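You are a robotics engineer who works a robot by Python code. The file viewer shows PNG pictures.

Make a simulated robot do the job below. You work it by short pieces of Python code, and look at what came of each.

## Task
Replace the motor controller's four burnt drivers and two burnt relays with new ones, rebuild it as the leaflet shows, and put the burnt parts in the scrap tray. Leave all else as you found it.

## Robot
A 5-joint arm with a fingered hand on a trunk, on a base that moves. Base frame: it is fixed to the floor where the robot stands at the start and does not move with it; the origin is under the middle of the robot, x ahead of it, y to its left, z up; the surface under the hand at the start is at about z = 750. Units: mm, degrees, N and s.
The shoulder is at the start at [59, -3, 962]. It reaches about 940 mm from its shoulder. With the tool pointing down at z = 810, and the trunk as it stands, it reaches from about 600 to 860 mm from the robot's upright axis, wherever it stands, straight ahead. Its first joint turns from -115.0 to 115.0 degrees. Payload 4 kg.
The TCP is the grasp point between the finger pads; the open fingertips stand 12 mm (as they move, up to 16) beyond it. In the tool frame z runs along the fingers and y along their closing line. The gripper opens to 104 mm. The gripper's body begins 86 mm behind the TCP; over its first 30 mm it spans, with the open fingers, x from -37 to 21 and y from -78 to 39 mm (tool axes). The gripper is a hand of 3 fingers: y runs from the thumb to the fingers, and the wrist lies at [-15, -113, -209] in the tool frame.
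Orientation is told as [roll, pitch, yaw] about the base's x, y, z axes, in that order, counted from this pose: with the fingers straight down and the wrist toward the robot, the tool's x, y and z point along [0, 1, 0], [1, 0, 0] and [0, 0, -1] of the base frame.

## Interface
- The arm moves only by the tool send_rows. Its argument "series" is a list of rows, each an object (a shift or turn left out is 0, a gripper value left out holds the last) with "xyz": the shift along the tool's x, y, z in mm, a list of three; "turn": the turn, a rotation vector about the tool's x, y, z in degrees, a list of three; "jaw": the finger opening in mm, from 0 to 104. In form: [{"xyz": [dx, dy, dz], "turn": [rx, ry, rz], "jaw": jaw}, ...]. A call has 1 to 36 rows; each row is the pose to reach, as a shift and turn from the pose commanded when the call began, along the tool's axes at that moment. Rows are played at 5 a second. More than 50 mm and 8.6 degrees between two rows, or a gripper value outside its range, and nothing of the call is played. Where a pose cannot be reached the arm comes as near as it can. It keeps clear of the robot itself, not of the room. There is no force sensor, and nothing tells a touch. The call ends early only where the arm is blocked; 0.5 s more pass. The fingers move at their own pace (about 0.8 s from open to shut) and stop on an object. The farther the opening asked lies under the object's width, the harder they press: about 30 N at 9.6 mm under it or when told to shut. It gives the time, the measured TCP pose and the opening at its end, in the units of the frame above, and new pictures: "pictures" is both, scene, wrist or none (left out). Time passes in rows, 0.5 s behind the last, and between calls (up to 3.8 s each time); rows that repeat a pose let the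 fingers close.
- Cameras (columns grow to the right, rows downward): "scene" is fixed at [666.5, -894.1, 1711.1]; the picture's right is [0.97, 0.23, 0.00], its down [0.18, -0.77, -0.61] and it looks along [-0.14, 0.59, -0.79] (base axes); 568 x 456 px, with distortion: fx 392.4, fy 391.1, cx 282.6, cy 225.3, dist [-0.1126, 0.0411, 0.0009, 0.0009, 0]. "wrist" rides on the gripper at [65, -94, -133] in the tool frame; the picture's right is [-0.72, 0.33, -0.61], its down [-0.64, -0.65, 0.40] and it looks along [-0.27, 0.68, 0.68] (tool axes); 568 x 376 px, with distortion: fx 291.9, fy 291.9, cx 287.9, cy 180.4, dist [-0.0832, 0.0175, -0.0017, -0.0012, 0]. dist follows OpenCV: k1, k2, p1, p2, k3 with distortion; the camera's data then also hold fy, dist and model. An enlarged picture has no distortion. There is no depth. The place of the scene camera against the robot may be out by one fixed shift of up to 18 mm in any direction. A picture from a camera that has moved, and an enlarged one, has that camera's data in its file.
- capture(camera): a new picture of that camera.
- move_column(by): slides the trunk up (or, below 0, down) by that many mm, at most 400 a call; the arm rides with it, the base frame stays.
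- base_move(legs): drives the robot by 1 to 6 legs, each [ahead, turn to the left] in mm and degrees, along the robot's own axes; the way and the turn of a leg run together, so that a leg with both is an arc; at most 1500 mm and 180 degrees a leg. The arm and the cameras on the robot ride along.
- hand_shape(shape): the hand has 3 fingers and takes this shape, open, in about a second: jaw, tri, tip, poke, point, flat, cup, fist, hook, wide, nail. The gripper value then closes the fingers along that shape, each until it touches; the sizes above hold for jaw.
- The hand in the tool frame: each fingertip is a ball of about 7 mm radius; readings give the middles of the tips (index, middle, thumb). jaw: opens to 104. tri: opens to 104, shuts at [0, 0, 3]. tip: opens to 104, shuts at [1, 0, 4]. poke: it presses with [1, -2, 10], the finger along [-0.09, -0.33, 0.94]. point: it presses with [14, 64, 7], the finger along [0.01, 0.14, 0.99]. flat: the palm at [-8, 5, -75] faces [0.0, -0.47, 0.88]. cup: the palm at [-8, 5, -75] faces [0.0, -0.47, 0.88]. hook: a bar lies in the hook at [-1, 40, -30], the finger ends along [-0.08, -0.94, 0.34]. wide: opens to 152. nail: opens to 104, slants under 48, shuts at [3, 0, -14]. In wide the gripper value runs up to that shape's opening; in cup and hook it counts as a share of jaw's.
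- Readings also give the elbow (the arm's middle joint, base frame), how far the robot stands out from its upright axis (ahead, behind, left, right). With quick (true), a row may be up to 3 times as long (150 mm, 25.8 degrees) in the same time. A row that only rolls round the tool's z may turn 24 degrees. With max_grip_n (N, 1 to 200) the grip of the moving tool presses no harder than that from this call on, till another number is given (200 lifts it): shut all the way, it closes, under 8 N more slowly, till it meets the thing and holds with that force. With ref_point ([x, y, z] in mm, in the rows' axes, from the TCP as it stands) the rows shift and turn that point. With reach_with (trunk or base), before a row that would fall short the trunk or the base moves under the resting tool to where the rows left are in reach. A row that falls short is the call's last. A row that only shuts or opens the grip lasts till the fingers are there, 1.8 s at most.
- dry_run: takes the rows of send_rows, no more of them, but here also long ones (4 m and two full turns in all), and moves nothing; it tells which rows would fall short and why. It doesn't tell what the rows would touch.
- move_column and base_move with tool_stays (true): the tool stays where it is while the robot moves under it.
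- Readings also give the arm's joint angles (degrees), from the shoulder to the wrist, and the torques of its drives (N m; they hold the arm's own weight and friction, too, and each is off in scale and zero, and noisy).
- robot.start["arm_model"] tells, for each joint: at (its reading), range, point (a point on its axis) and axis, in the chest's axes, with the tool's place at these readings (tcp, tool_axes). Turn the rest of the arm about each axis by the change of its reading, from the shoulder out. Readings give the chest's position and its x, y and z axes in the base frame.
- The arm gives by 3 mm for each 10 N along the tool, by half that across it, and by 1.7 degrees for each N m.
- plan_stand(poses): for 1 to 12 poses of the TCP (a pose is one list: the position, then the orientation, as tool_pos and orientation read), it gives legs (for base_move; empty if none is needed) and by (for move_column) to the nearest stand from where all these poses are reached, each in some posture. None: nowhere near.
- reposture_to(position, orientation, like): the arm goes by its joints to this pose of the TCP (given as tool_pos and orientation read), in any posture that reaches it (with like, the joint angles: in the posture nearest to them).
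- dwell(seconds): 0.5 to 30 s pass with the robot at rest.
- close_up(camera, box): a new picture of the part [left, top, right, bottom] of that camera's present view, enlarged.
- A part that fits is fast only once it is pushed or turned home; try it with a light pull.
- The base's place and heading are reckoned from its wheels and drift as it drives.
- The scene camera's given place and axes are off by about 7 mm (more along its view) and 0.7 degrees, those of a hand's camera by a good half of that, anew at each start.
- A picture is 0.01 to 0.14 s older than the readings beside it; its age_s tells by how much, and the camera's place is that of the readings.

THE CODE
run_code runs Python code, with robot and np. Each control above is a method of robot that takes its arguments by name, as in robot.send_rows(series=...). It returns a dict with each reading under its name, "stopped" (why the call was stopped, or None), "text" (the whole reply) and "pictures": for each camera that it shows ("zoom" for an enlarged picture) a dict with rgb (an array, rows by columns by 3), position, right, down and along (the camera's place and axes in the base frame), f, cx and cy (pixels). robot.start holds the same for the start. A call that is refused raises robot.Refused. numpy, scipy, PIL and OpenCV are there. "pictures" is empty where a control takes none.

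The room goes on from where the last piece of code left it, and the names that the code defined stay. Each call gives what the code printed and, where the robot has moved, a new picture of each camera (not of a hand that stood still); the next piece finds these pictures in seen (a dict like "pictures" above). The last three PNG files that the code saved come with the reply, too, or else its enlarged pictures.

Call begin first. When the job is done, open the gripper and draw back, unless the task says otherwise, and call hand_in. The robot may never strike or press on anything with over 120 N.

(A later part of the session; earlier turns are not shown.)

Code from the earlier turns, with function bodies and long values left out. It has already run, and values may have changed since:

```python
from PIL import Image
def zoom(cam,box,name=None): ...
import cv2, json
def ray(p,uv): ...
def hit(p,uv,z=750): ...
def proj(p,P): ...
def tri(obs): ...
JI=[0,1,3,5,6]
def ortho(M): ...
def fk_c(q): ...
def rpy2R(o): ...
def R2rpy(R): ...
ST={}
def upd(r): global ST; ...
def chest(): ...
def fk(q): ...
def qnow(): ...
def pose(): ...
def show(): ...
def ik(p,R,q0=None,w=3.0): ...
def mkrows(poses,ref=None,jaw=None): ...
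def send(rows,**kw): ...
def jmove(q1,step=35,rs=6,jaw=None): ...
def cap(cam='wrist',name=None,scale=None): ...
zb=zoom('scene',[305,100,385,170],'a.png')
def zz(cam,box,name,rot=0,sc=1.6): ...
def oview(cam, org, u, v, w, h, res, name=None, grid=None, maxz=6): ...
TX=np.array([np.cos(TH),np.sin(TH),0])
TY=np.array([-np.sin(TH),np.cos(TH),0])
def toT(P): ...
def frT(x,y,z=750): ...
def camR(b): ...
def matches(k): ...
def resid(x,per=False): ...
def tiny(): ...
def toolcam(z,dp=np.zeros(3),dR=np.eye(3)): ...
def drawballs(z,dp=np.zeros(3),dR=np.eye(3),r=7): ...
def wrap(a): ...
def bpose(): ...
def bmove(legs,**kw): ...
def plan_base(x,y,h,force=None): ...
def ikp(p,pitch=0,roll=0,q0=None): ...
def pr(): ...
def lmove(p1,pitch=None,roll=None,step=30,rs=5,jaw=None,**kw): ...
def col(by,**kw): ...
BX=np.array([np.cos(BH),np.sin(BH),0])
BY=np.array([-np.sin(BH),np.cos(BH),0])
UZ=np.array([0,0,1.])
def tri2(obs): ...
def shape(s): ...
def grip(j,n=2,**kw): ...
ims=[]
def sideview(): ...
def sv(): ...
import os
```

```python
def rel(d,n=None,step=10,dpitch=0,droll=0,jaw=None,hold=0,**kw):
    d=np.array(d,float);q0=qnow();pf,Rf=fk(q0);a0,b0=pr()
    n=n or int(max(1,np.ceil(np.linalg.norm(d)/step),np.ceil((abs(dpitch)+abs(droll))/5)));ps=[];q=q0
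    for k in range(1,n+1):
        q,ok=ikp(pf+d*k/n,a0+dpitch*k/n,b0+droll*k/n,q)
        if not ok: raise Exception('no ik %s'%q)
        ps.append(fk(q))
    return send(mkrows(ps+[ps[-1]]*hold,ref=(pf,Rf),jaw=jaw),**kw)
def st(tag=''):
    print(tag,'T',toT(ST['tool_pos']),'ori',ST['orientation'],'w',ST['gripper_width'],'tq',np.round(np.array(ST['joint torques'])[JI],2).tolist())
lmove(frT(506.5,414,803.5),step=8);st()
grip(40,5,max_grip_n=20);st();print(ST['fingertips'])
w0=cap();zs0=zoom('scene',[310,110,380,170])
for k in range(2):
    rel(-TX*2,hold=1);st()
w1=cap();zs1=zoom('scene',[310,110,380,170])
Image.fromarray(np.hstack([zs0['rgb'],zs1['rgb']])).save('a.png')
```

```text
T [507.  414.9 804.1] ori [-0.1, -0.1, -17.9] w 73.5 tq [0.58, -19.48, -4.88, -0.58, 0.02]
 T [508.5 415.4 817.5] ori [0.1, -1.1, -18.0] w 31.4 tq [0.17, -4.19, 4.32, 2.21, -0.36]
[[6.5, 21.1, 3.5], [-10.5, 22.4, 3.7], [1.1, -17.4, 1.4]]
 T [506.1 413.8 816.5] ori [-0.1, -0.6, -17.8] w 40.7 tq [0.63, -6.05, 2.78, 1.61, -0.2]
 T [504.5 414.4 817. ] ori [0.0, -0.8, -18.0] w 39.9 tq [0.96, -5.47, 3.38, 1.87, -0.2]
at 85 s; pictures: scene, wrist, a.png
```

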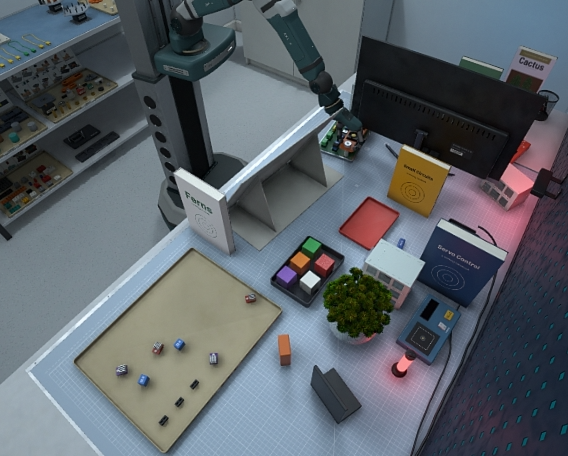

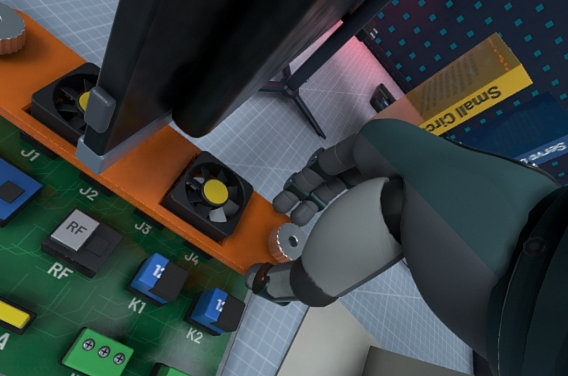

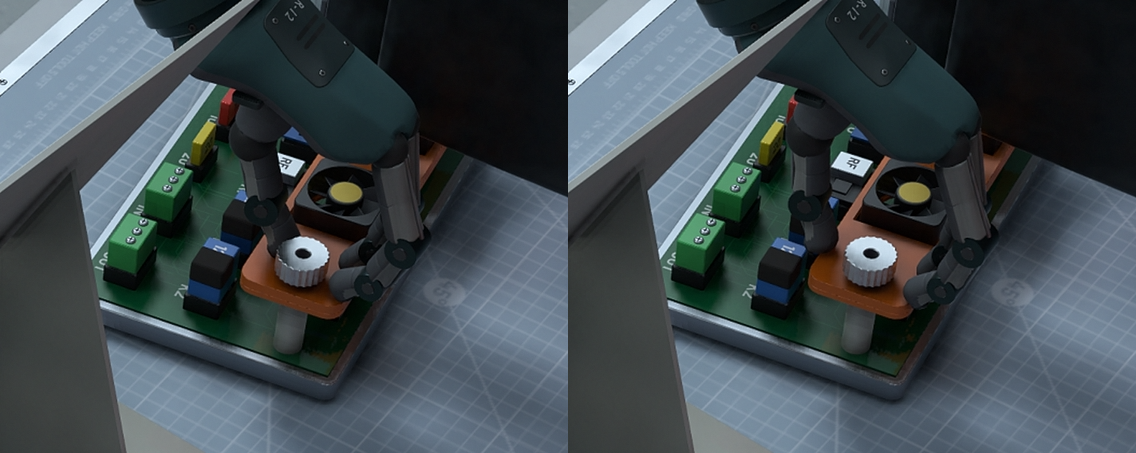

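```python
for k in range(7):
    rel([0,0,2.5],hold=1);st();print('   ',ST['fingertips'])
rel([0,0,40]);st()
zb2=zoom('scene',[305,100,385,170])
d=cv2.absdiff(zb['rgb'],zb2['rgb'])
Image.fromarray(np.hstack([zb2['rgb'],np.clip(d.astype(int)*3,0,255).astype('u1')])).save('a.png')
```

```text
T [504.  414.2 817.2] ori [-0.1, -0.8, -18.0] w 39.6 tq [0.93, -8.16, 1.96, 1.49, -0.17]
    [[6.0, 27.1, 4.1], [-11.1, 28.7, 4.1], [-0.9, -27.4, 3.7]]
 T [504.  414.1 817.5] ori [-0.1, -0.8, -17.9] w 38.9 tq [1.06, -10.26, 0.93, 1.23, -0.15]
    [[6.0, 27.1, 4.1], [-11.1, 28.7, 4.1], [-0.9, -27.4, 3.7]]
 T [504.8 414.6 817.8] ori [-0.1, -0.7, -17.8] w 38.6 tq [1.0, -13.34, -0.85, 0.83, -0.08]
    [[6.0, 27.1, 4.1], [-10.4, 29.6, 3.7], [-0.9, -27.4, 3.7]]
 T [504.9 414.6 818.1] ori [-0.1, -0.6, -17.8] w 38.5 tq [0.81, -15.28, -2.11, 0.5, -0.07]
    [[6.0, 27.1, 4.1], [-10.4, 29.6, 3.7], [-0.9, -27.4, 3.7]]
 T [502.9 415.8 818.7] ori [-0.1, -0.5, -17.8] w 38.9 tq [0.57, -17.12, -3.06, 0.22, 0.0]
    [[6.0, 27.1, 4.1], [-10.4, 29.6, 3.7], [0.2, -28.3, 2.8]]
 T [502.9 413.5 820.1] ori [0.1, 0.0, -17.9] w 37.9 tq [0.04, -19.17, -5.36, -0.46, 0.0]
    [[6.0, 27.1, 4.1], [-10.7, 26.9, 3.9], [0.2, -28.3, 2.8]]
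 T [501.9 413.6 821.7] ori [0.1, 0.0, -17.9] w 38.4 tq [0.44, -19.78, -5.9, -0.57, 0.0]
    [[6.0, 27.1, 4.1], [-10.7, 26.9, 3.9], [0.2, -28.3, 2.8]]
 T [502.4 414.2 862.8] ori [0.1, 0.0, -17.9] w 38.4 tq [0.03, -19.75, -6.45, -0.59, 0.05]
at 90 s; pictures: scene, wrist, a.png
```

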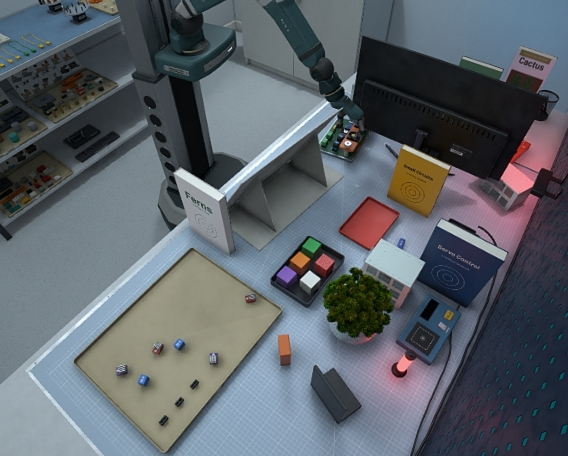

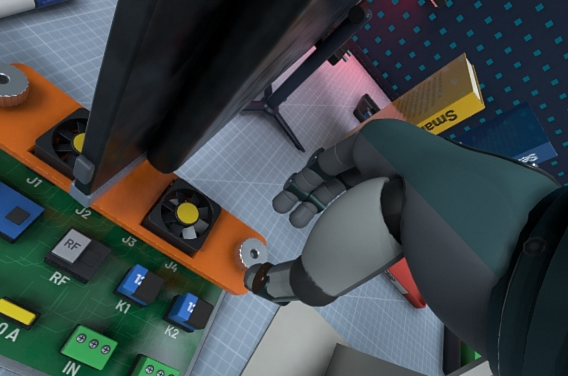

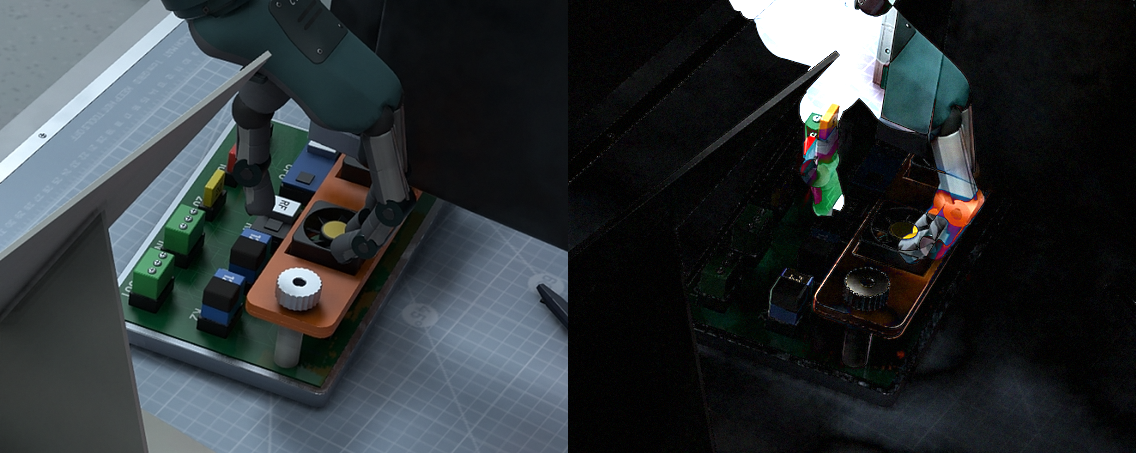

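```python
grip(68,4)
lmove(frT(505,414,806),step=10);st();print(ST['fingertips'])
zs0=zoom('scene',[305,100,385,170])
for k in range(7):
    rel(-TX*2,hold=1);st();print('    ',ST['fingertips'])
zs1=zoom('scene',[305,100,385,170])
d=cv2.absdiff(zs0['rgb'],zs1['rgb'])
Image.fromarray(np.hstack([zs1['rgb'],np.clip(d.astype(int)*3,0,255).astype('u1')])).save('a.png')
```

```text
T [505.3 412.8 805.7] ori [0.0, 0.0, -17.9] w 69.3 tq [0.01, -19.69, -5.26, -0.72, 0.05]
[[5.5, 41.0, 3.5], [-10.0, 40.6, 4.8], [-0.1, -41.2, 3.1]]
 T [502.8 414.  806.9] ori [0.0, 0.0, -17.9] w 69.3 tq [0.69, -19.4, -5.54, -0.73, 0.01]
     [[5.5, 41.0, 3.5], [-10.0, 40.6, 4.8], [-0.1, -41.2, 3.1]]
 T [500.6 413.2 805.6] ori [0.0, 0.0, -17.9] w 69.3 tq [0.35, -20.2, -5.48, -0.69, 0.02]
     [[5.5, 41.0, 3.5], [-10.0, 40.6, 4.8], [-0.1, -41.2, 3.1]]
 T [499.4 413.8 805.5] ori [0.0, 0.0, -17.9] w 69.3 tq [0.32, -20.15, -5.49, -0.66, 0.06]
     [[5.5, 41.0, 3.5], [-10.0, 40.6, 4.8], [-0.1, -41.2, 3.1]]
 T [498.8 413.3 805.2] ori [0.1, 0.0, -17.9] w 70.0 tq [0.34, -19.48, -4.88, -0.41, 0.03]
     [[5.5, 41.0, 3.5], [-11.1, 41.8, 3.9], [-0.1, -41.2, 3.1]]
 T [496.5 413.8 805. ] ori [0.0, -0.1, -17.9] w 70.8 tq [0.58, -18.95, -4.43, -0.18, 0.03]
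     [[6.7, 42.3, 4.3], [-11.2, 43.7, 4.0], [-0.1, -41.2, 3.1]]
 T [493.1 413.3 805.3] ori [0.0, -0.1, -17.8] w 71.5 tq [0.81, -18.68, -3.61, 0.03, -0.04]
     [[6.4, 43.1, 3.7], [-11.6, 42.8, 4.0], [-0.1, -41.2, 3.1]]
 T [492.6 413.7 806.3] ori [0.1, -0.1, -17.8] w 72.1 tq [0.73, -18.31, -3.06, 0.19, -0.03]
     [[6.1, 43.8, 3.9], [-10.8, 44.8, 3.5], [-0.1, -41.2, 3.1]]
at 97 s; pictures: scene, wrist, a.png
```

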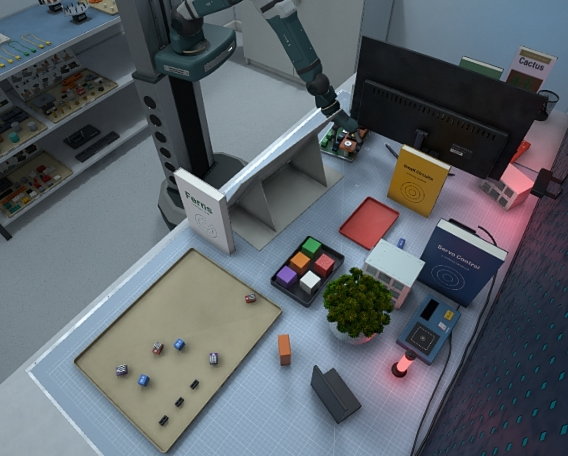

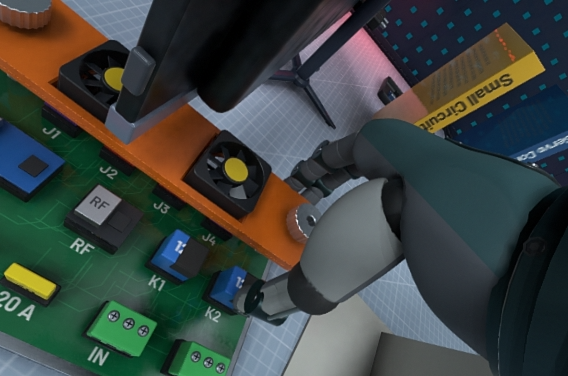

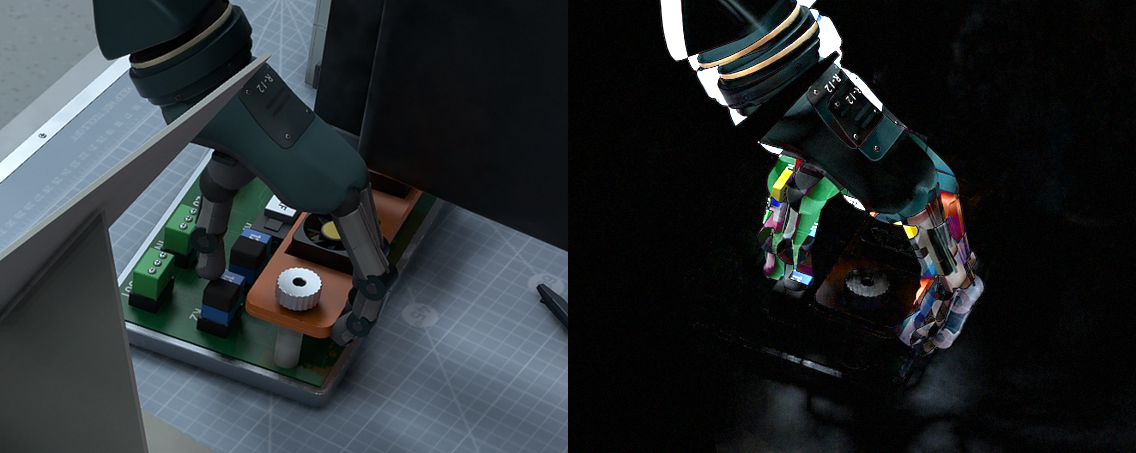

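```python
def shift(a,b,box):
    x0,y0,x1,y1=box
    A=cv2.cvtColor(a['rgb'],cv2.COLOR_RGB2GRAY).astype('f4')[y0:y1,x0:x1];B=cv2.cvtColor(b['rgb'],cv2.COLOR_RGB2GRAY).astype('f4')[y0:y1,x0:x1]
    return np.round(cv2.phaseCorrelate(A,B,cv2.createHanningWindow(A.shape[::-1],cv2.CV_32F))[0],2).tolist()
for k in range(6):
    rel(-TX*2.5,hold=1);st();zs1=zoom('scene',[305,100,385,170]);s_=shift(zs0,zs1,(130,320,320,410));print('    ',ST['fingertips'],s_)
    if ST['joint torques'][5]>2.4 or abs(s_[0])>3:break
d=cv2.absdiff(zs0['rgb'],zs1['rgb'])
Image.fromarray(np.hstack([zs1['rgb'],np.clip(d.astype(int)*3,0,255).astype('u1')])).save('a.png')
```

```text
T [490.8 414.9 808.8] ori [-0.1, -0.8, -17.7] w 72.6 tq [3.3, -14.52, -0.93, 1.01, -0.22]
     [[6.1, 43.8, 3.9], [-11.3, 45.9, 4.2], [-0.1, -41.2, 3.1]] [-0.15, 0.31]
 T [488.8 415.3 807.3] ori [-0.1, -1.0, -17.8] w 73.5 tq [3.5, -13.99, 0.22, 1.3, -0.22]
     [[5.9, 44.9, 3.7], [-11.1, 46.1, 2.9], [-0.1, -41.2, 3.1]] [-0.25, 0.22]
 T [485.7 415.5 809.8] ori [-0.1, -1.0, -17.7] w 74.0 tq [3.38, -13.63, 1.38, 1.71, -0.3]
     [[5.8, 46.0, 4.2], [-11.1, 47.5, 3.2], [-0.1, -41.2, 3.1]] [-0.5, 0.29]
 T [486.1 413.9 809.3] ori [-0.1, -1.0, -17.7] w 74.6 tq [3.7, -12.87, 2.76, 2.41, -0.32]
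     [[5.5, 46.6, 4.3], [-12.1, 49.1, 2.8], [-0.1, -41.2, 3.1]] [-0.56, 0.37]
at 101 s; pictures: scene, wrist, a.png
```

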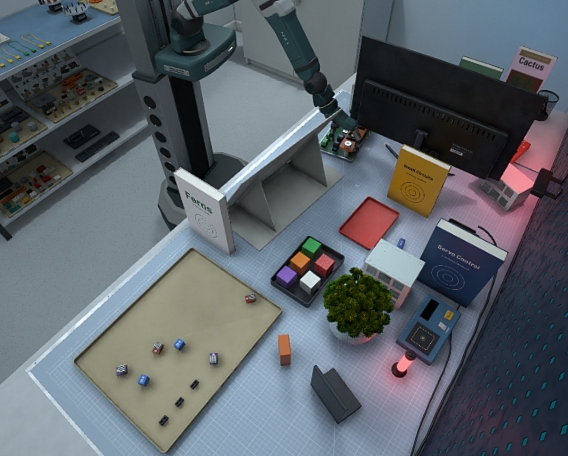

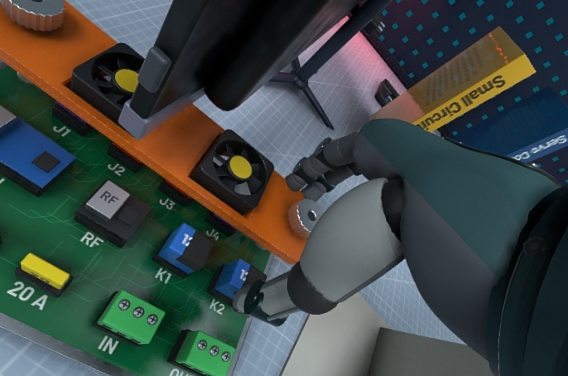

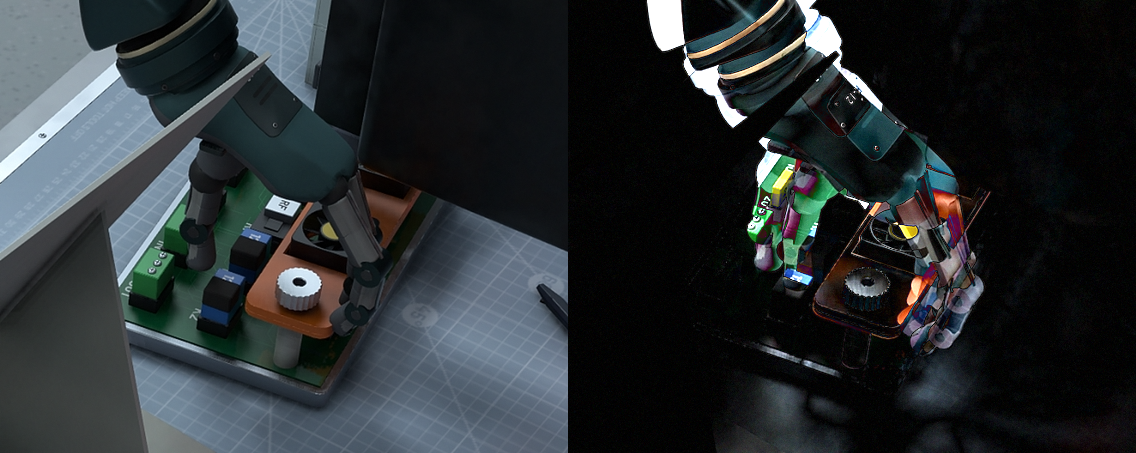

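```python
rel(TX*20,step=5,hold=1);st()
rel([0,0,60]);st()
zb2=zoom('scene',[305,100,385,170]);print(shift(zb,zb2,(130,320,320,410)))
grip(0,4,max_grip_n=5)
lmove(frT(330,440,870));lmove(frT(300,440,790),-20,0);st()
o=oview('wrist',frT(380,480,765),-BY,UZ,260,80,5,'a.png',grid=10)
```

```text
T [500.7 413.2 804.9] ori [0.0, 0.0, -17.9] w 68.7 tq [0.5, -19.53, -5.86, -0.54, 0.04]
 T [500.9 412.6 865.1] ori [-0.1, -0.1, -17.9] w 68.6 tq [0.33, -18.77, -6.29, -0.56, 0.03]
[-0.31, -0.02]
 T [297.9 440.3 791.3] ori [0.1, -19.7, -12.6] w 0.0 tq [0.81, -14.53, -0.62, -0.81, 0.0]
at 114 s; pictures: scene, wrist, a.png
```

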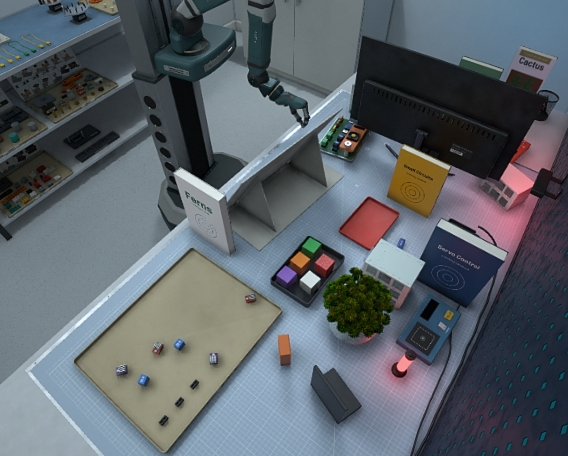

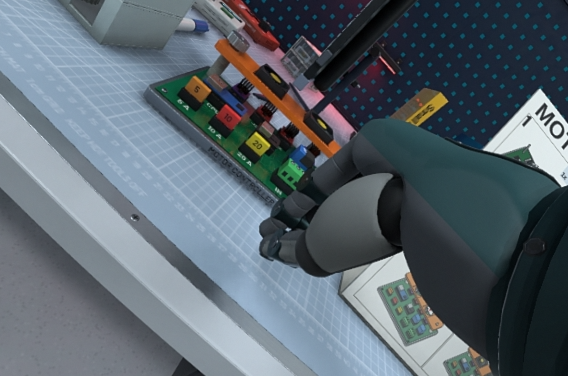

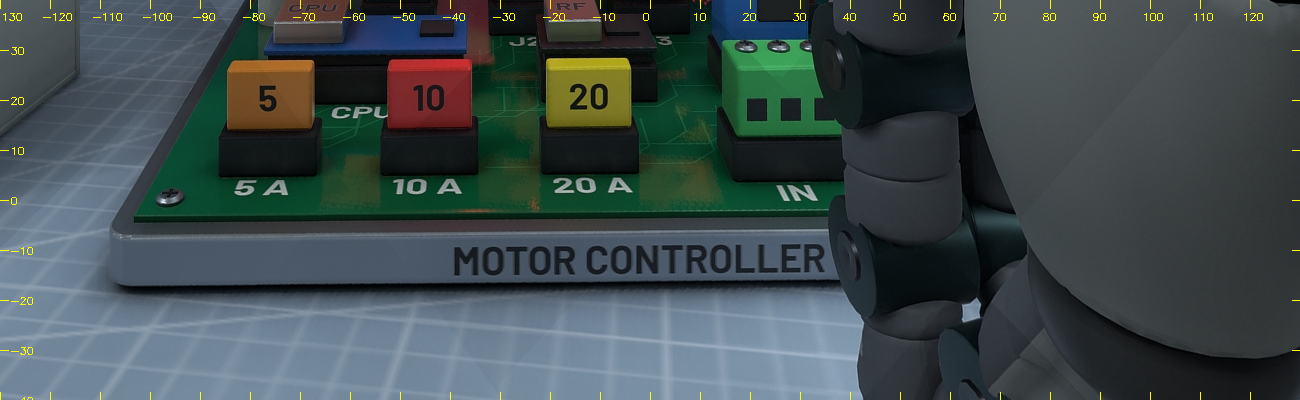

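```python
zb3=zoom('scene',[305,100,385,170])
def shift2(a,b,box):
    x0,y0,x1,y1=box
    def pre(z):
        g=cv2.cvtColor(z['rgb'],cv2.COLOR_RGB2GRAY).astype('f4');g=np.log(g+15);return cv2.GaussianBlur(g,(0,0),1)-cv2.GaussianBlur(g,(0,0),4)
    A=pre(a)[y0:y1,x0:x1];B=pre(b)[y0:y1,x0:x1];M=np.eye(2,3,dtype='f4')
    cc,M=cv2.findTransformECC(A,B,M,cv2.MOTION_TRANSLATION,(3,100,1e-6),None,1);return np.round(M[:,2].astype(float),2).tolist(),round(cc,2)
for n,b in dict(OUT=(130,240,185,315),corner=(280,372,340,412),K2=(195,265,245,335),nut=(270,262,328,315),fan=(295,200,380,270),mat=(380,290,460,350),foot=(525,270,567,330),RF=(262,192,300,225),stud=(270,340,305,372)).items():
    print(n,shift2(zb,zb2,b),shift2(zb,zb3,b))
tiny()
```

```text
OUT ([-0.01, -0.03], 0.99) ([-0.03, 0.03], 0.99)
corner ([-0.14, 0.07], 0.96) ([-0.13, 0.06], 0.96)
K2 ([0.04, 0.05], 0.99) ([0.03, 0.07], 0.99)
nut ([-0.07, 0.08], 0.99) ([-0.05, 0.1], 0.99)
fan ([-0.72, 0.21], 0.9) ([-0.73, 0.28], 0.99)
mat ([0.02, 0.01], 0.98) ([0.02, -0.01], 0.99)
foot ([0.06, 0.02], 1.0) ([0.05, 0.01], 1.0)
RF ([-0.32, -0.09], 0.99) ([-0.33, -0.06], 0.99)
stud ([-1.11, -0.04], 0.98) ([-1.13, -0.05], 0.98)
at 114 s; pictures: t.png
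```

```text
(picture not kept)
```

```python
lmove(frT(310,420,860),0,0)
shape('fist');grip(0,4,max_grip_n=30);st();print(ST['fingertips'])
lmove(frT(320,415,765));st()
def tq(): return np.array(ST['joint torques'])[JI]
t0=tq()
for k in range(20):
    rel([0,0,-2]);d=tq()-t0
    if k>3: print(k,ST['tool_pos'][2],np.round(d,2).tolist())
    if d[3]>0.45:break
```

```text
T [312.3 419.6 858.2] ori [-0.1, 0.0, -15.2] w 0.0 tq [0.25, -13.75, -3.62, -0.62, 0.04]
[[4.9, -5.4, -58.3], [-9.9, -7.2, -57.8], [19.9, 17.3, -18.9]]
 T [320.  415.1 766.4] ori [-0.3, 0.2, -15.6] w 0.0 tq [0.91, -15.71, -1.84, -0.69, -0.02]
4 756.0 [-0.37, 0.36, -0.56, -0.01, 0.08]
5 754.3 [-0.44, 0.19, -0.63, 0.03, 0.07]
6 751.9 [-0.41, 0.0, -0.33, 0.1, 0.05]
7 750.8 [-0.48, 0.01, -0.55, 0.19, 0.11]
8 748.0 [-0.66, -0.03, -0.47, 0.15, 0.07]
9 746.1 [-0.49, -0.24, -0.35, 0.03, 0.02]
10 745.1 [-0.3, -0.13, -0.48, -0.03, 0.04]
11 741.3 [-0.49, -0.3, -0.19, -0.01, 0.06]
12 739.8 [-0.39, -0.38, -0.18, 0.0, 0.04]
13 738.5 [-0.55, 0.08, -0.3, 0.04, 0.07]
14 737.5 [-0.74, 1.03, 0.01, 0.19, 0.05]
15 737.7 [-0.79, 1.46, 0.19, 0.32, 0.01]
16 737.5 [-1.92, 3.57, 0.52, 0.76, -0.01]
at 128 s; pictures: scene, wrist
```

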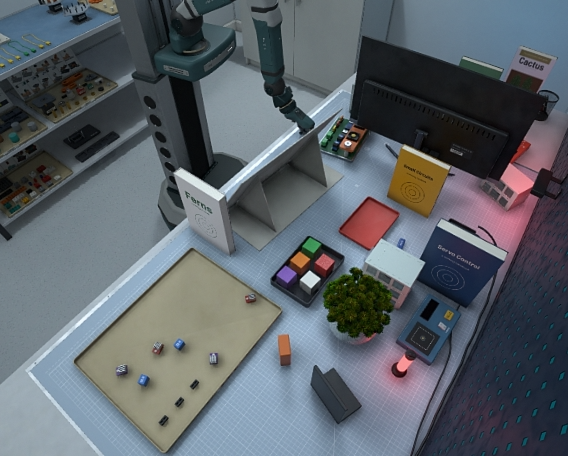

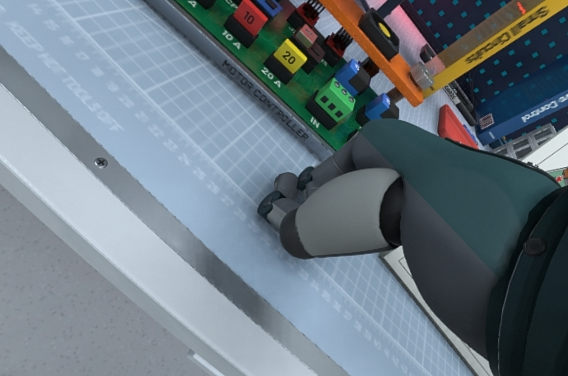

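```python
rel([0,0,8]);st()
rel(BX*16);st();t0=tq()
for k in range(22):
    rel(BX*2,hold=1);d=tq()-t0
    z=zoom('scene',[305,100,385,170]);s_=shift2(zb,z,(280,372,340,412))
    print(k,toT(ST['tool_pos']),np.round(d,2).tolist(),s_)
    if d[3]<-5.3 or abs(s_[0][0])>2:break
Image.fromarray(z['rgb']).save('a.png')
```

```text
T [320. 417. 741.] ori [0.0, -0.2, -15.8] w 0.0 tq [0.4, -15.68, -1.59, -0.35, -0.05]
 T [336.  417.3 740.5] ori [-0.1, -0.1, -15.8] w 0.0 tq [0.19, -16.3, -1.83, -0.67, 0.04]
0 [336.6 417.  740.6] [-0.06, 0.14, -0.39, 0.15, 0.04] ([-0.15, 0.07], 0.96)
1 [338.9 417.1 740.4] [0.66, 0.05, -0.41, 0.1, -0.02] ([-0.17, 0.07], 0.96)
2 [340.2 417.6 740.3] [-0.02, 0.19, -0.72, 0.11, 0.06] ([-0.13, 0.08], 0.96)
3 [343.2 418.1 741.7] [0.61, -0.19, -0.64, 0.11, -0.06] ([-0.13, 0.07], 0.96)
4 [345.3 419.6 739.7] [-0.04, -0.58, -0.33, -0.02, 0.03] ([-0.14, 0.06], 0.96)
5 [347.  418.9 739.7] [0.15, -0.18, -0.75, 0.13, 0.02] ([-0.14, 0.07], 0.96)
6 [348.8 419.1 740.2] [0.32, -0.56, -0.53, 0.04, -0.01] ([-0.14, 0.07], 0.96)
7 [351.2 419.8 739.5] [-0.04, -0.37, -0.89, 0.14, 0.01] ([-0.15, 0.08], 0.96)
8 [352.8 419.8 739.6] [0.53, -0.49, -1.06, 0.03, -0.01] ([-0.15, 0.07], 0.96)
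9 [355.1 419.5 739.8] [0.56, -0.48, -1.04, 0.12, -0.04] ([-0.15, 0.06], 0.96)
10 [356.2 420.9 738.6] [0.06, -1.0, -1.08, 0.14, 0.04] ([-0.17, 0.07], 0.96)
11 [359.1 420.1 739.9] [0.51, -0.42, -0.99, 0.11, -0.01] ([-0.14, 0.09], 0.96)
12 [360.7 420.1 740.5] [0.5, -1.06, -1.08, 0.13, -0.06] ([-0.13, 0.06], 0.96)
13 [362.3 422.  740.6] [0.63, -0.63, -1.27, -0.01, -0.03] ([-0.14, 0.08], 0.96)
14 [363.6 421.5 740.9] [-0.28, -1.46, -2.13, -0.42, 0.11] ([-0.15, 0.09], 0.96)
15 [365.  420.6 739.8] [-0.37, -1.91, -3.98, -1.01, 0.16] ([-0.16, 0.09], 0.96)
16 [365.3 421.1 740. ] [-1.43, -3.51, -6.0, -1.6, 0.28] ([-0.13, 0.09], 0.96)
17 [365.  422.8 740.3] [-2.16, -3.81, -8.4, -2.09, 0.38] ([-0.11, 0.08], 0.96)
18 [364.9 423.2 740. ] [-3.14, -4.61, -10.61, -2.77, 0.52] ([-0.07, 0.08], 0.96)
19 [367.2 424.3 739.6] [-1.92, -6.37, -11.1, -3.07, 0.53] ([5.14, 0.47], 0.92)
at 142 s; pictures: scene, wrist, a.png
```

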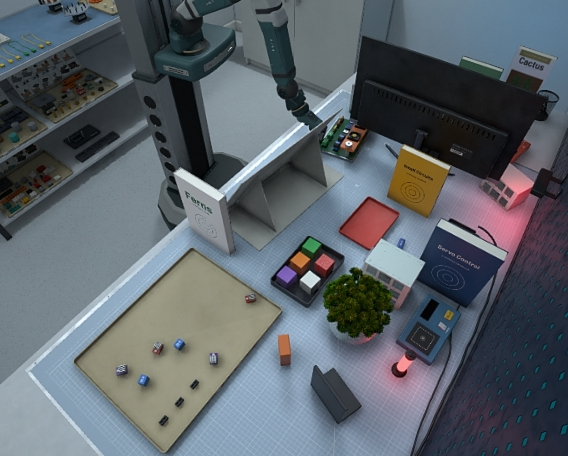

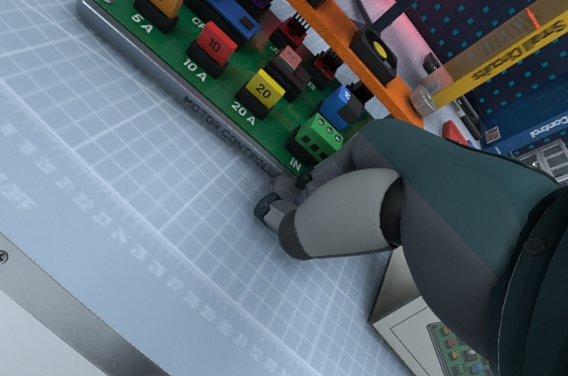

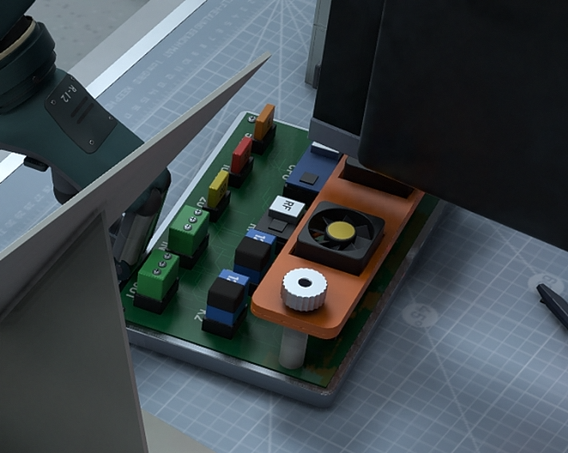

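```python
rel(-BX*30);rel([0,0,100],step=30);shape('jaw');st()
lmove(frT(440,405,900),20,0);st()
oE=oview('wrist',frT(510,440,761),-TY,TX,180,140,5,'a.png',grid=10)
def jac(q,pt=np.zeros(3)):
    J=np.zeros((3,5))
    for i in range(5):
        d=np.zeros(5);d[i]=.01;a,Ra=fk(q+d);b,Rb=fk(q-d);J[:,i]=((a+Ra@pt)-(b+Rb@pt))/np.radians(.02)/1000
    return J
def force(t0,pt=np.zeros(3)):
    # force that the hand puts on the world, table axes
    J=jac(qnow(),pt);W=np.array([1/.3,1/.35,1/.3,1/.07,1/.04]);F=np.linalg.lstsq(J.T*W[:,None],(tq()-t0)*W,rcond=None)[0];return toT(F)
print(toT(oE['campos']))
```

```text
T [345.4 417.  839.1] ori [-0.2, 0.0, -15.7] w 91.4 tq [0.48, -15.29, -3.71, -0.65, 0.02]
 T [441.4 404.3 900. ] ori [0.0, 20.2, -18.7] w 97.3 tq [0.63, -18.97, -6.32, -0.36, -0.06]
[ 392.4  466.  1058. ]
at 150 s; pictures: scene, wrist, a.png
```

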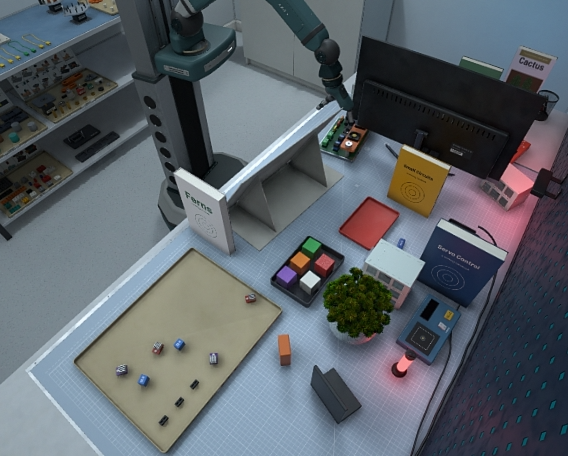

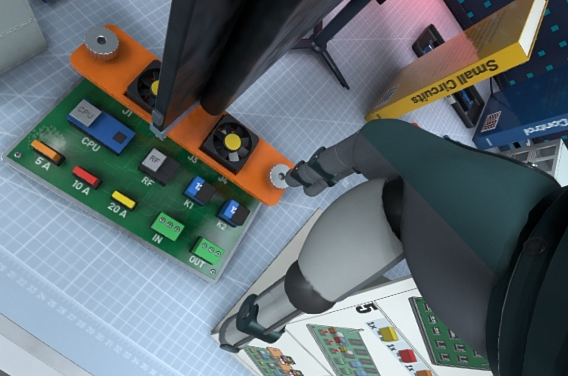

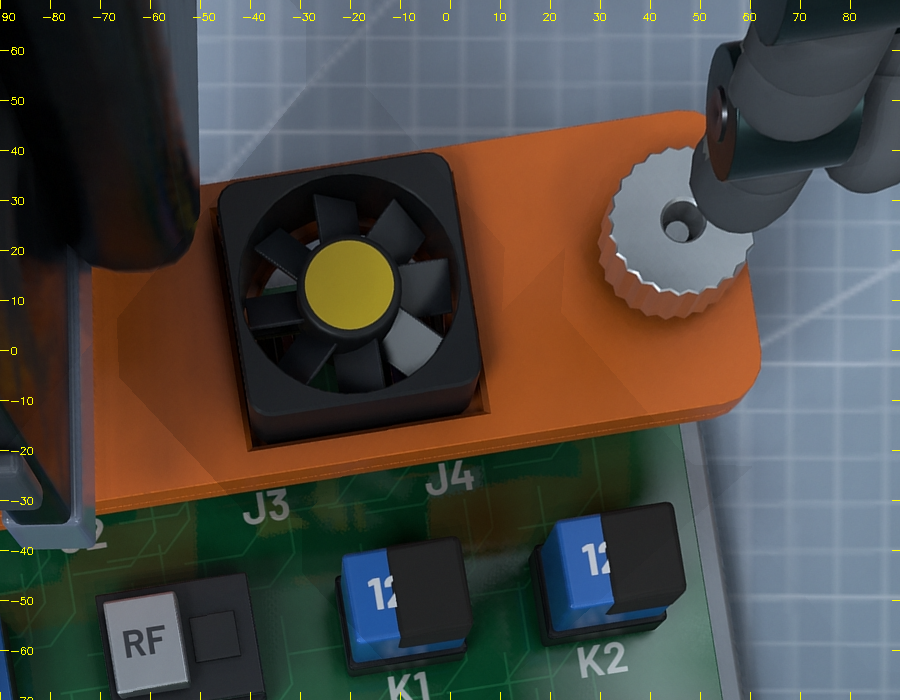

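```python
zc=zoom('scene',[320,125,375,170],'a.png')
c=oE['campos'];P=oE['topt'](683,221);nutR=c+(P-c)*(821-c[2])/(P[2]-c[2]);print('nutR',toT(nutR))
os_=oview('scene',frT(500,420,761),-TY,TX,160,200,4,'b.png',grid=10)
print(toT(hit(z,(305,283),821)))
```

```text
nutR [506.8 408.  821. ]
[534.2 408.  821. ]
at 152 s; pictures: a.png, b.png
```

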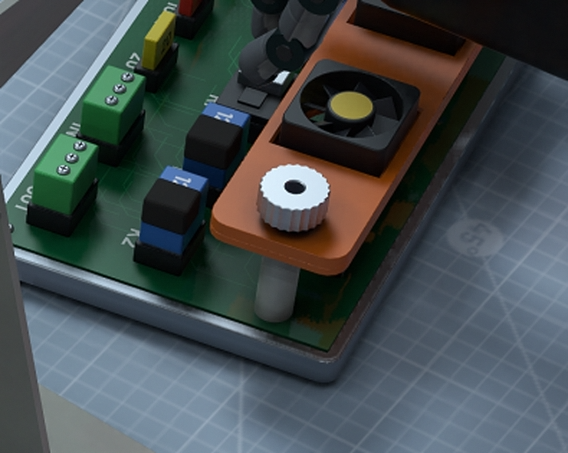

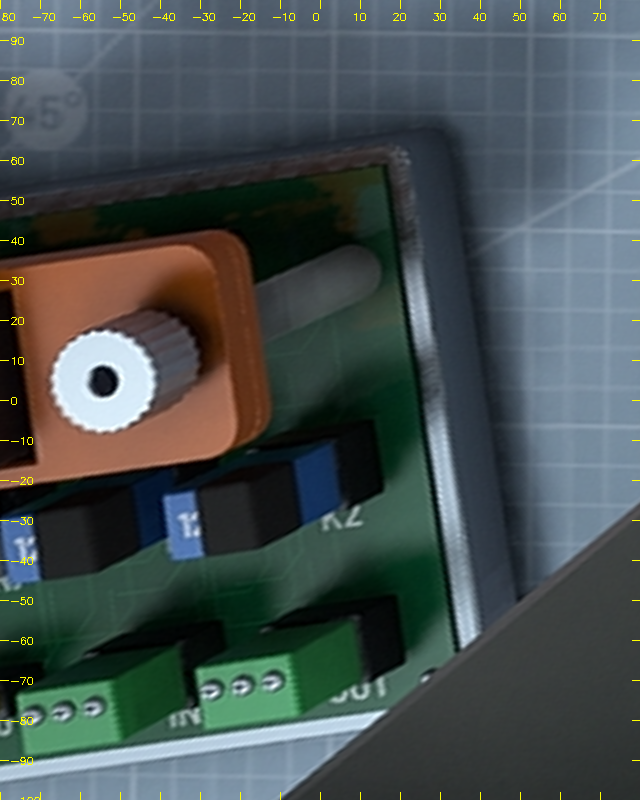

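```python
grip(104,3,max_grip_n=60)
def tipsT(): 
    p,R=pose();return [toT(p+R@np.array(t)) for t in ST['fingertips']]
lmove(frT(498,410,860),23,0);st();print(tipsT())
lmove(frT(498,410,815),23,0,step=10);st();t0=tq()
for k in range(12):
    rel([0,0,-3 if k<8 else -2]);F=force(t0,np.array([0,59,4.]))
    if k>5 or F[2]<-2: print(k,tipsT(),F)
    if F[2]<-2.5:break
zc=zoom('scene',[310,100,390,170],'a.png')
```

```text
T [497.4 411.2 861. ] ori [0.0, 23.1, -18.2] w 97.3 tq [0.15, -21.88, -6.65, -0.33, 0.03]
[array([547. , 421.3, 835.6]), array([550.8, 404.3, 834.5]), array([442. , 406.3, 883.5])]
 T [498.1 409.9 814.9] ori [0.0, 23.0, -18.2] w 97.3 tq [0.47, -21.72, -6.33, -0.35, 0.02]
6 [array([548.6, 419.7, 769.1]), array([551.2, 402.8, 767.8]), array([442.3, 404.6, 816.6])] [-0.5  0.1  0.2]
7 [array([547.9, 420.1, 764.7]), array([550.5, 403.1, 763.4]), array([441.7, 404.7, 812.2])] [-0.1  0.   0.5]
8 [array([548.7, 419.5, 764.5]), array([551.3, 402.6, 763.2]), array([442.5, 404.2, 812. ])] [ 0.2 -0.1 -0.2]
9 [array([548.8, 419.4, 761.8]), array([551.4, 402.4, 760.5]), array([442.6, 404. , 809.3])] [-0.1  0.1  0.5]
10 [array([549.2, 421.2, 760. ]), array([551.8, 404.2, 758.7]), array([443. , 405.8, 807.5])] [ 0.1  0.1 -0.1]
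11 [array([547.3, 420.6, 758.9]), array([549.9, 403.6, 757.6]), array([441. , 405.4, 806.2])] [-0.3 -0.8 -2.9]
at 165 s; pictures: scene, wrist, a.png
```

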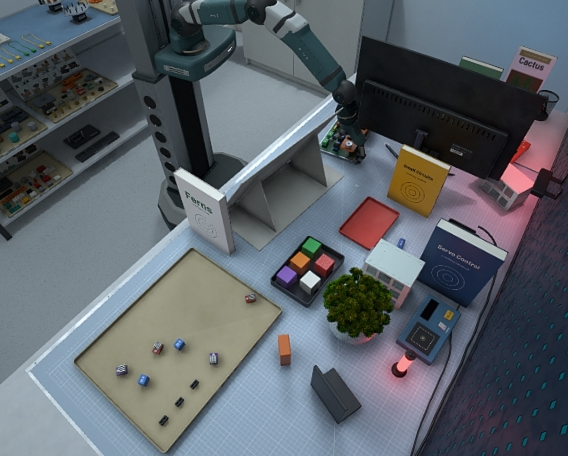

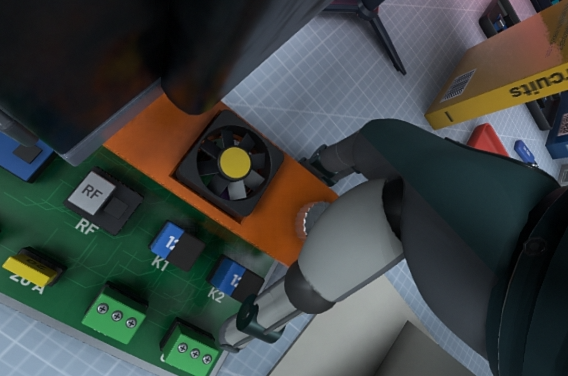

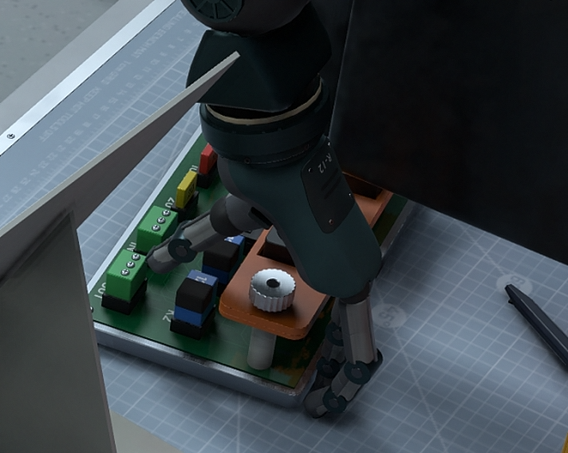

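```python
FT=np.array([0,59,4.])
zc0=zc
for k in range(10):
    rel(-TX*3.5,hold=1);F=force(t0,FT);zc=zoom('scene',[310,100,390,170])
    print(k,tipsT()[:2],F,shift(zc0,zc,(165,265,230,345)))
    if np.linalg.norm(F)>35:break
Image.fromarray(zc['rgb']).save('a.png')
```

```text
0 [array([545.5, 421. , 760. ]), array([549.1, 404. , 758.3])] [-0.6 -0.3 -3.4] [0.03, 0.03]
1 [array([545.3, 420. , 757.5]), array([547.1, 403.6, 756.9])] [-2.6 -0.4 -4.1] [-0.04, 0.03]
2 [array([543.1, 419.4, 759. ]), array([545.9, 401.9, 758. ])] [-6.   0.1 -1.5] [-0.01, 0.02]
3 [array([542.9, 419.5, 759.2]), array([545.2, 403.1, 758.5])] [-12.5  -0.4  -1.1] [0.03, 0.05]
4 [array([540. , 418.2, 759.1]), array([541.5, 401.8, 757. ])] [-12.4   0.6  -0.3] [-7.97, -2.9]
5 [array([532.3, 416.3, 759.5]), array([534.8, 401.5, 759.1])] [-12.1   2.2  -0.3] [-16.45, -7.2]
6 [array([531.1, 417.7, 760.7]), array([533.7, 401.6, 759.8])] [-12.5   3.5  -1. ] [-17.56, -8.15]
7 [array([531.2, 417.4, 760. ]), array([532.7, 401.2, 758.4])] [-14.5   4.   -1.1] [-19.4, -8.83]
8 [array([529.2, 417.2, 759.7]), array([529.6, 401.4, 759.9])] [-14.1   3.6  -2.3] [-26.96, -9.96]
9 [array([524.8, 417.1, 759.1]), array([525.1, 401.5, 758. ])] [-13.6   3.9  -2. ] [-8.4, 20.63]
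at 176 s; pictures: scene, wrist, a.png
```

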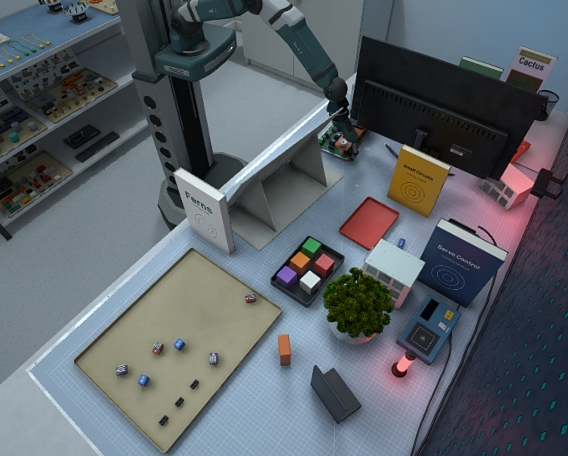

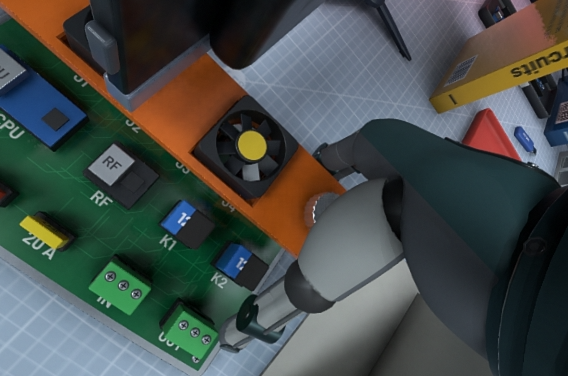

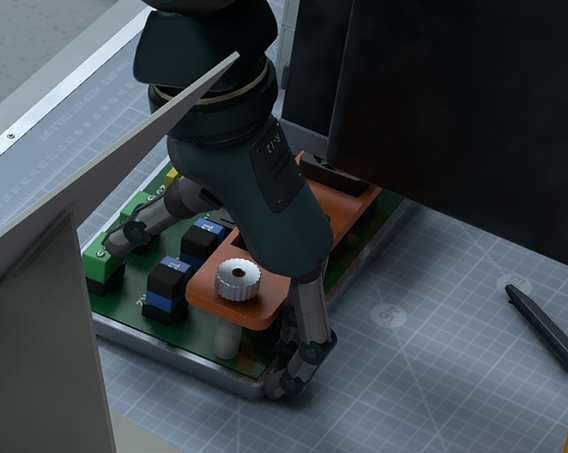

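```python
for k in range(4):
    rel(-TX*9,step=3,hold=1);F=force(t0,FT)
    print(k,tipsT()[:2],F)
    if np.linalg.norm(F)>35:break
rel(TX*18,step=6);st();print(tipsT(),force(t0,FT))
rel([0,0,100],step=20);st()
lmove(frT(360,420,930),20,0)
oE=oview('wrist',frT(430,490,761),-TY,TX,360,320,2.5,'a.png',grid=20)
```

```text
0 [array([515.8, 416.1, 760.9]), array([515.4, 398.2, 760.3])] [-13.6   5.1  -2.7]
1 [array([506.4, 415. , 759.2]), array([504.9, 398.8, 758.7])] [-13.6   4.6  -2.9]
2 [array([498.8, 415.4, 761. ]), array([497.1, 400.1, 760.6])] [-11.6   7.5  -5.6]
3 [array([488.8, 416.1, 760.9]), array([487.5, 400.4, 760.8])] [-12.    9.1  -5.8]
 T [446.2 411.  785. ] ori [-0.1, 22.6, -17.6] w 98.0 tq [0.39, -19.52, -5.52, -0.28, 0.01]
[array([498.3, 421.6, 760.1]), array([499.9, 404.7, 758.2]), array([390.7, 405.5, 807. ])] [ 0.8  0.2 -3.8]
 T [445.6 410.9 883.3] ori [-0.1, 22.8, -17.6] w 97.7 tq [0.38, -19.11, -6.74, -0.22, 0.02]
at 188 s; pictures: scene, wrist, a.png
```

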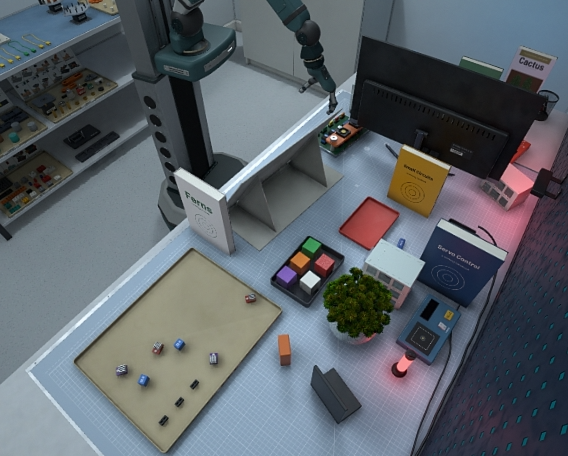

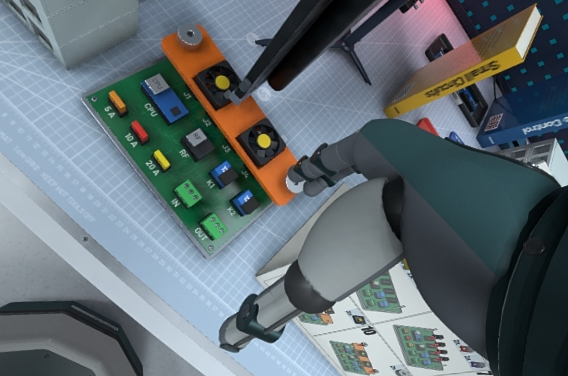

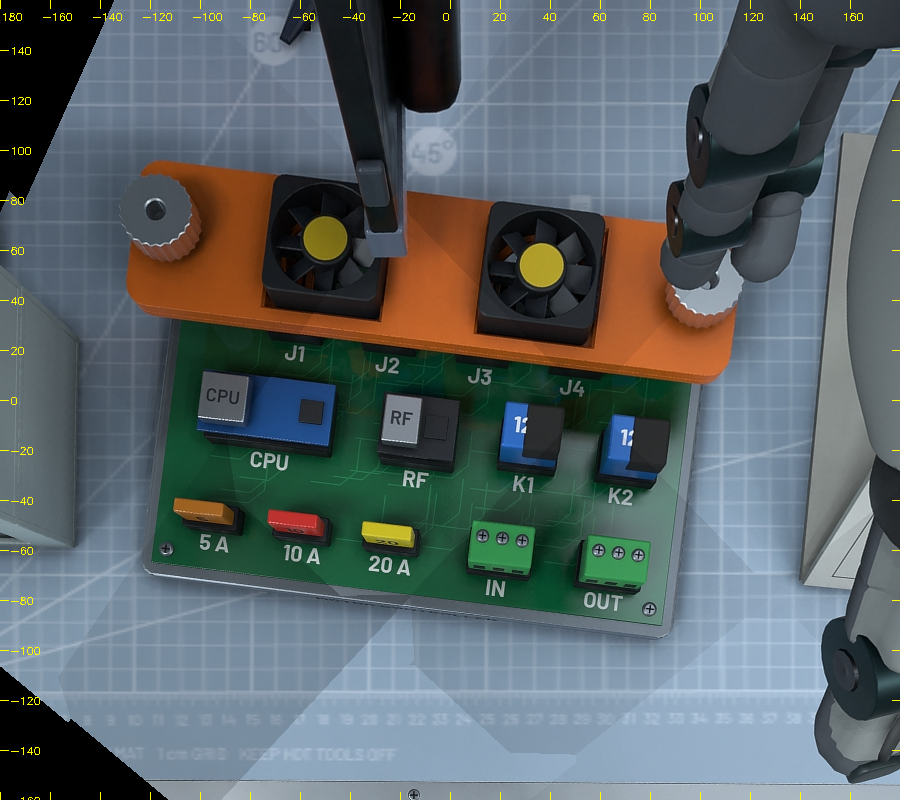

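```python
QF=[0,-14,125,55,0]
def fold():
    p,_=pose()
    return jmove(QF)
def goT(x,y,h,force=None,fix=True):
    P=frT(x,y);legs=plan_base(P[0],P[1],h-22.7,force);bmove(legs)
    b=bpose()
    if fix and abs(wrap(h-22.7-b[2]))>1.0: bmove([[0,wrap(h-22.7-b[2])]])
    b=bpose();print('base T',toT([b[0],b[1],0])[:2],'h %.1f'%(b[2]+22.7))
lmove(frT(280,420,1050),20,0);fold()
goT(-200,620,-3,force=0)
oF=oview('wrist',frT(430,520,761),-TY,TX,420,320,2.2,'a.png',grid=20)
```

```text
base T [-185.5  627.3] h -3.3
at 206 s; pictures: scene, wrist, a.png
```

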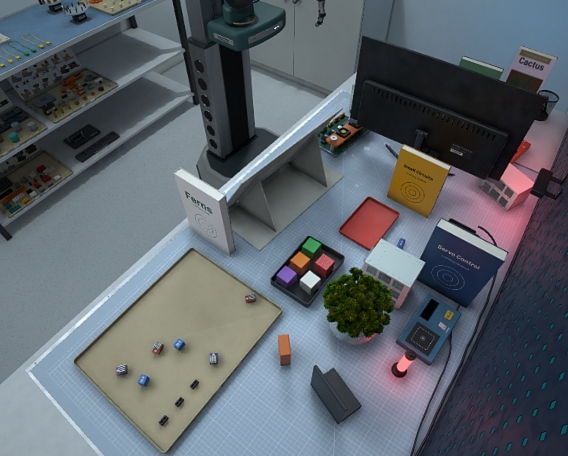

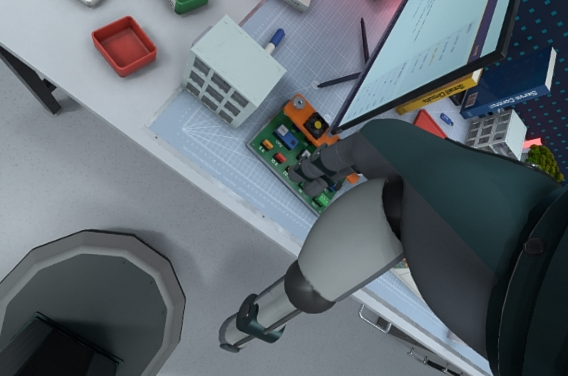

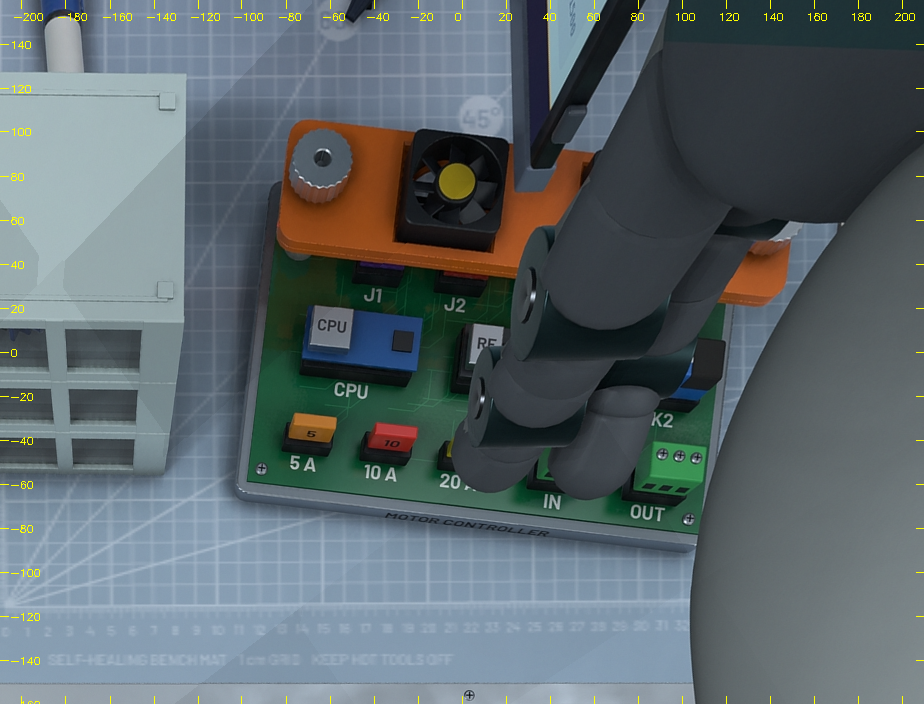

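```python
def touch_down(zfast,maxd=20,pt=FT,thr=2.5,stp=2):
    p=pose()[0];rel([0,0,zfast-p[2]],step=8,hold=1);t0=tq()
    for k in range(int(maxd/stp)):
        rel([0,0,-stp]);F=force(t0,pt)
        if F[2]<-thr:break
    print('touch',ST['tool_pos'][2],F);return t0
lmove(frT(380,600,960),23,0);st()
lmove(frT(467,590,880),23,0,step=15);st();print(tipsT())
```

```text
T [379.5 600.8 958.8] ori [-0.1, 23.3, -26.9] w 97.7 tq [0.55, -15.82, -6.49, -0.27, -0.02]
 T [466.6 589.7 880.9] ori [-0.1, 23.1, -27.4] w 97.7 tq [0.59, -19.87, -6.32, -0.35, 0.01]
[array([519.4, 591.3, 855.5]), array([518.1, 574.3, 853.7]), array([411.1, 593.7, 903.4])]
at 212 s; pictures: scene, wrist
```

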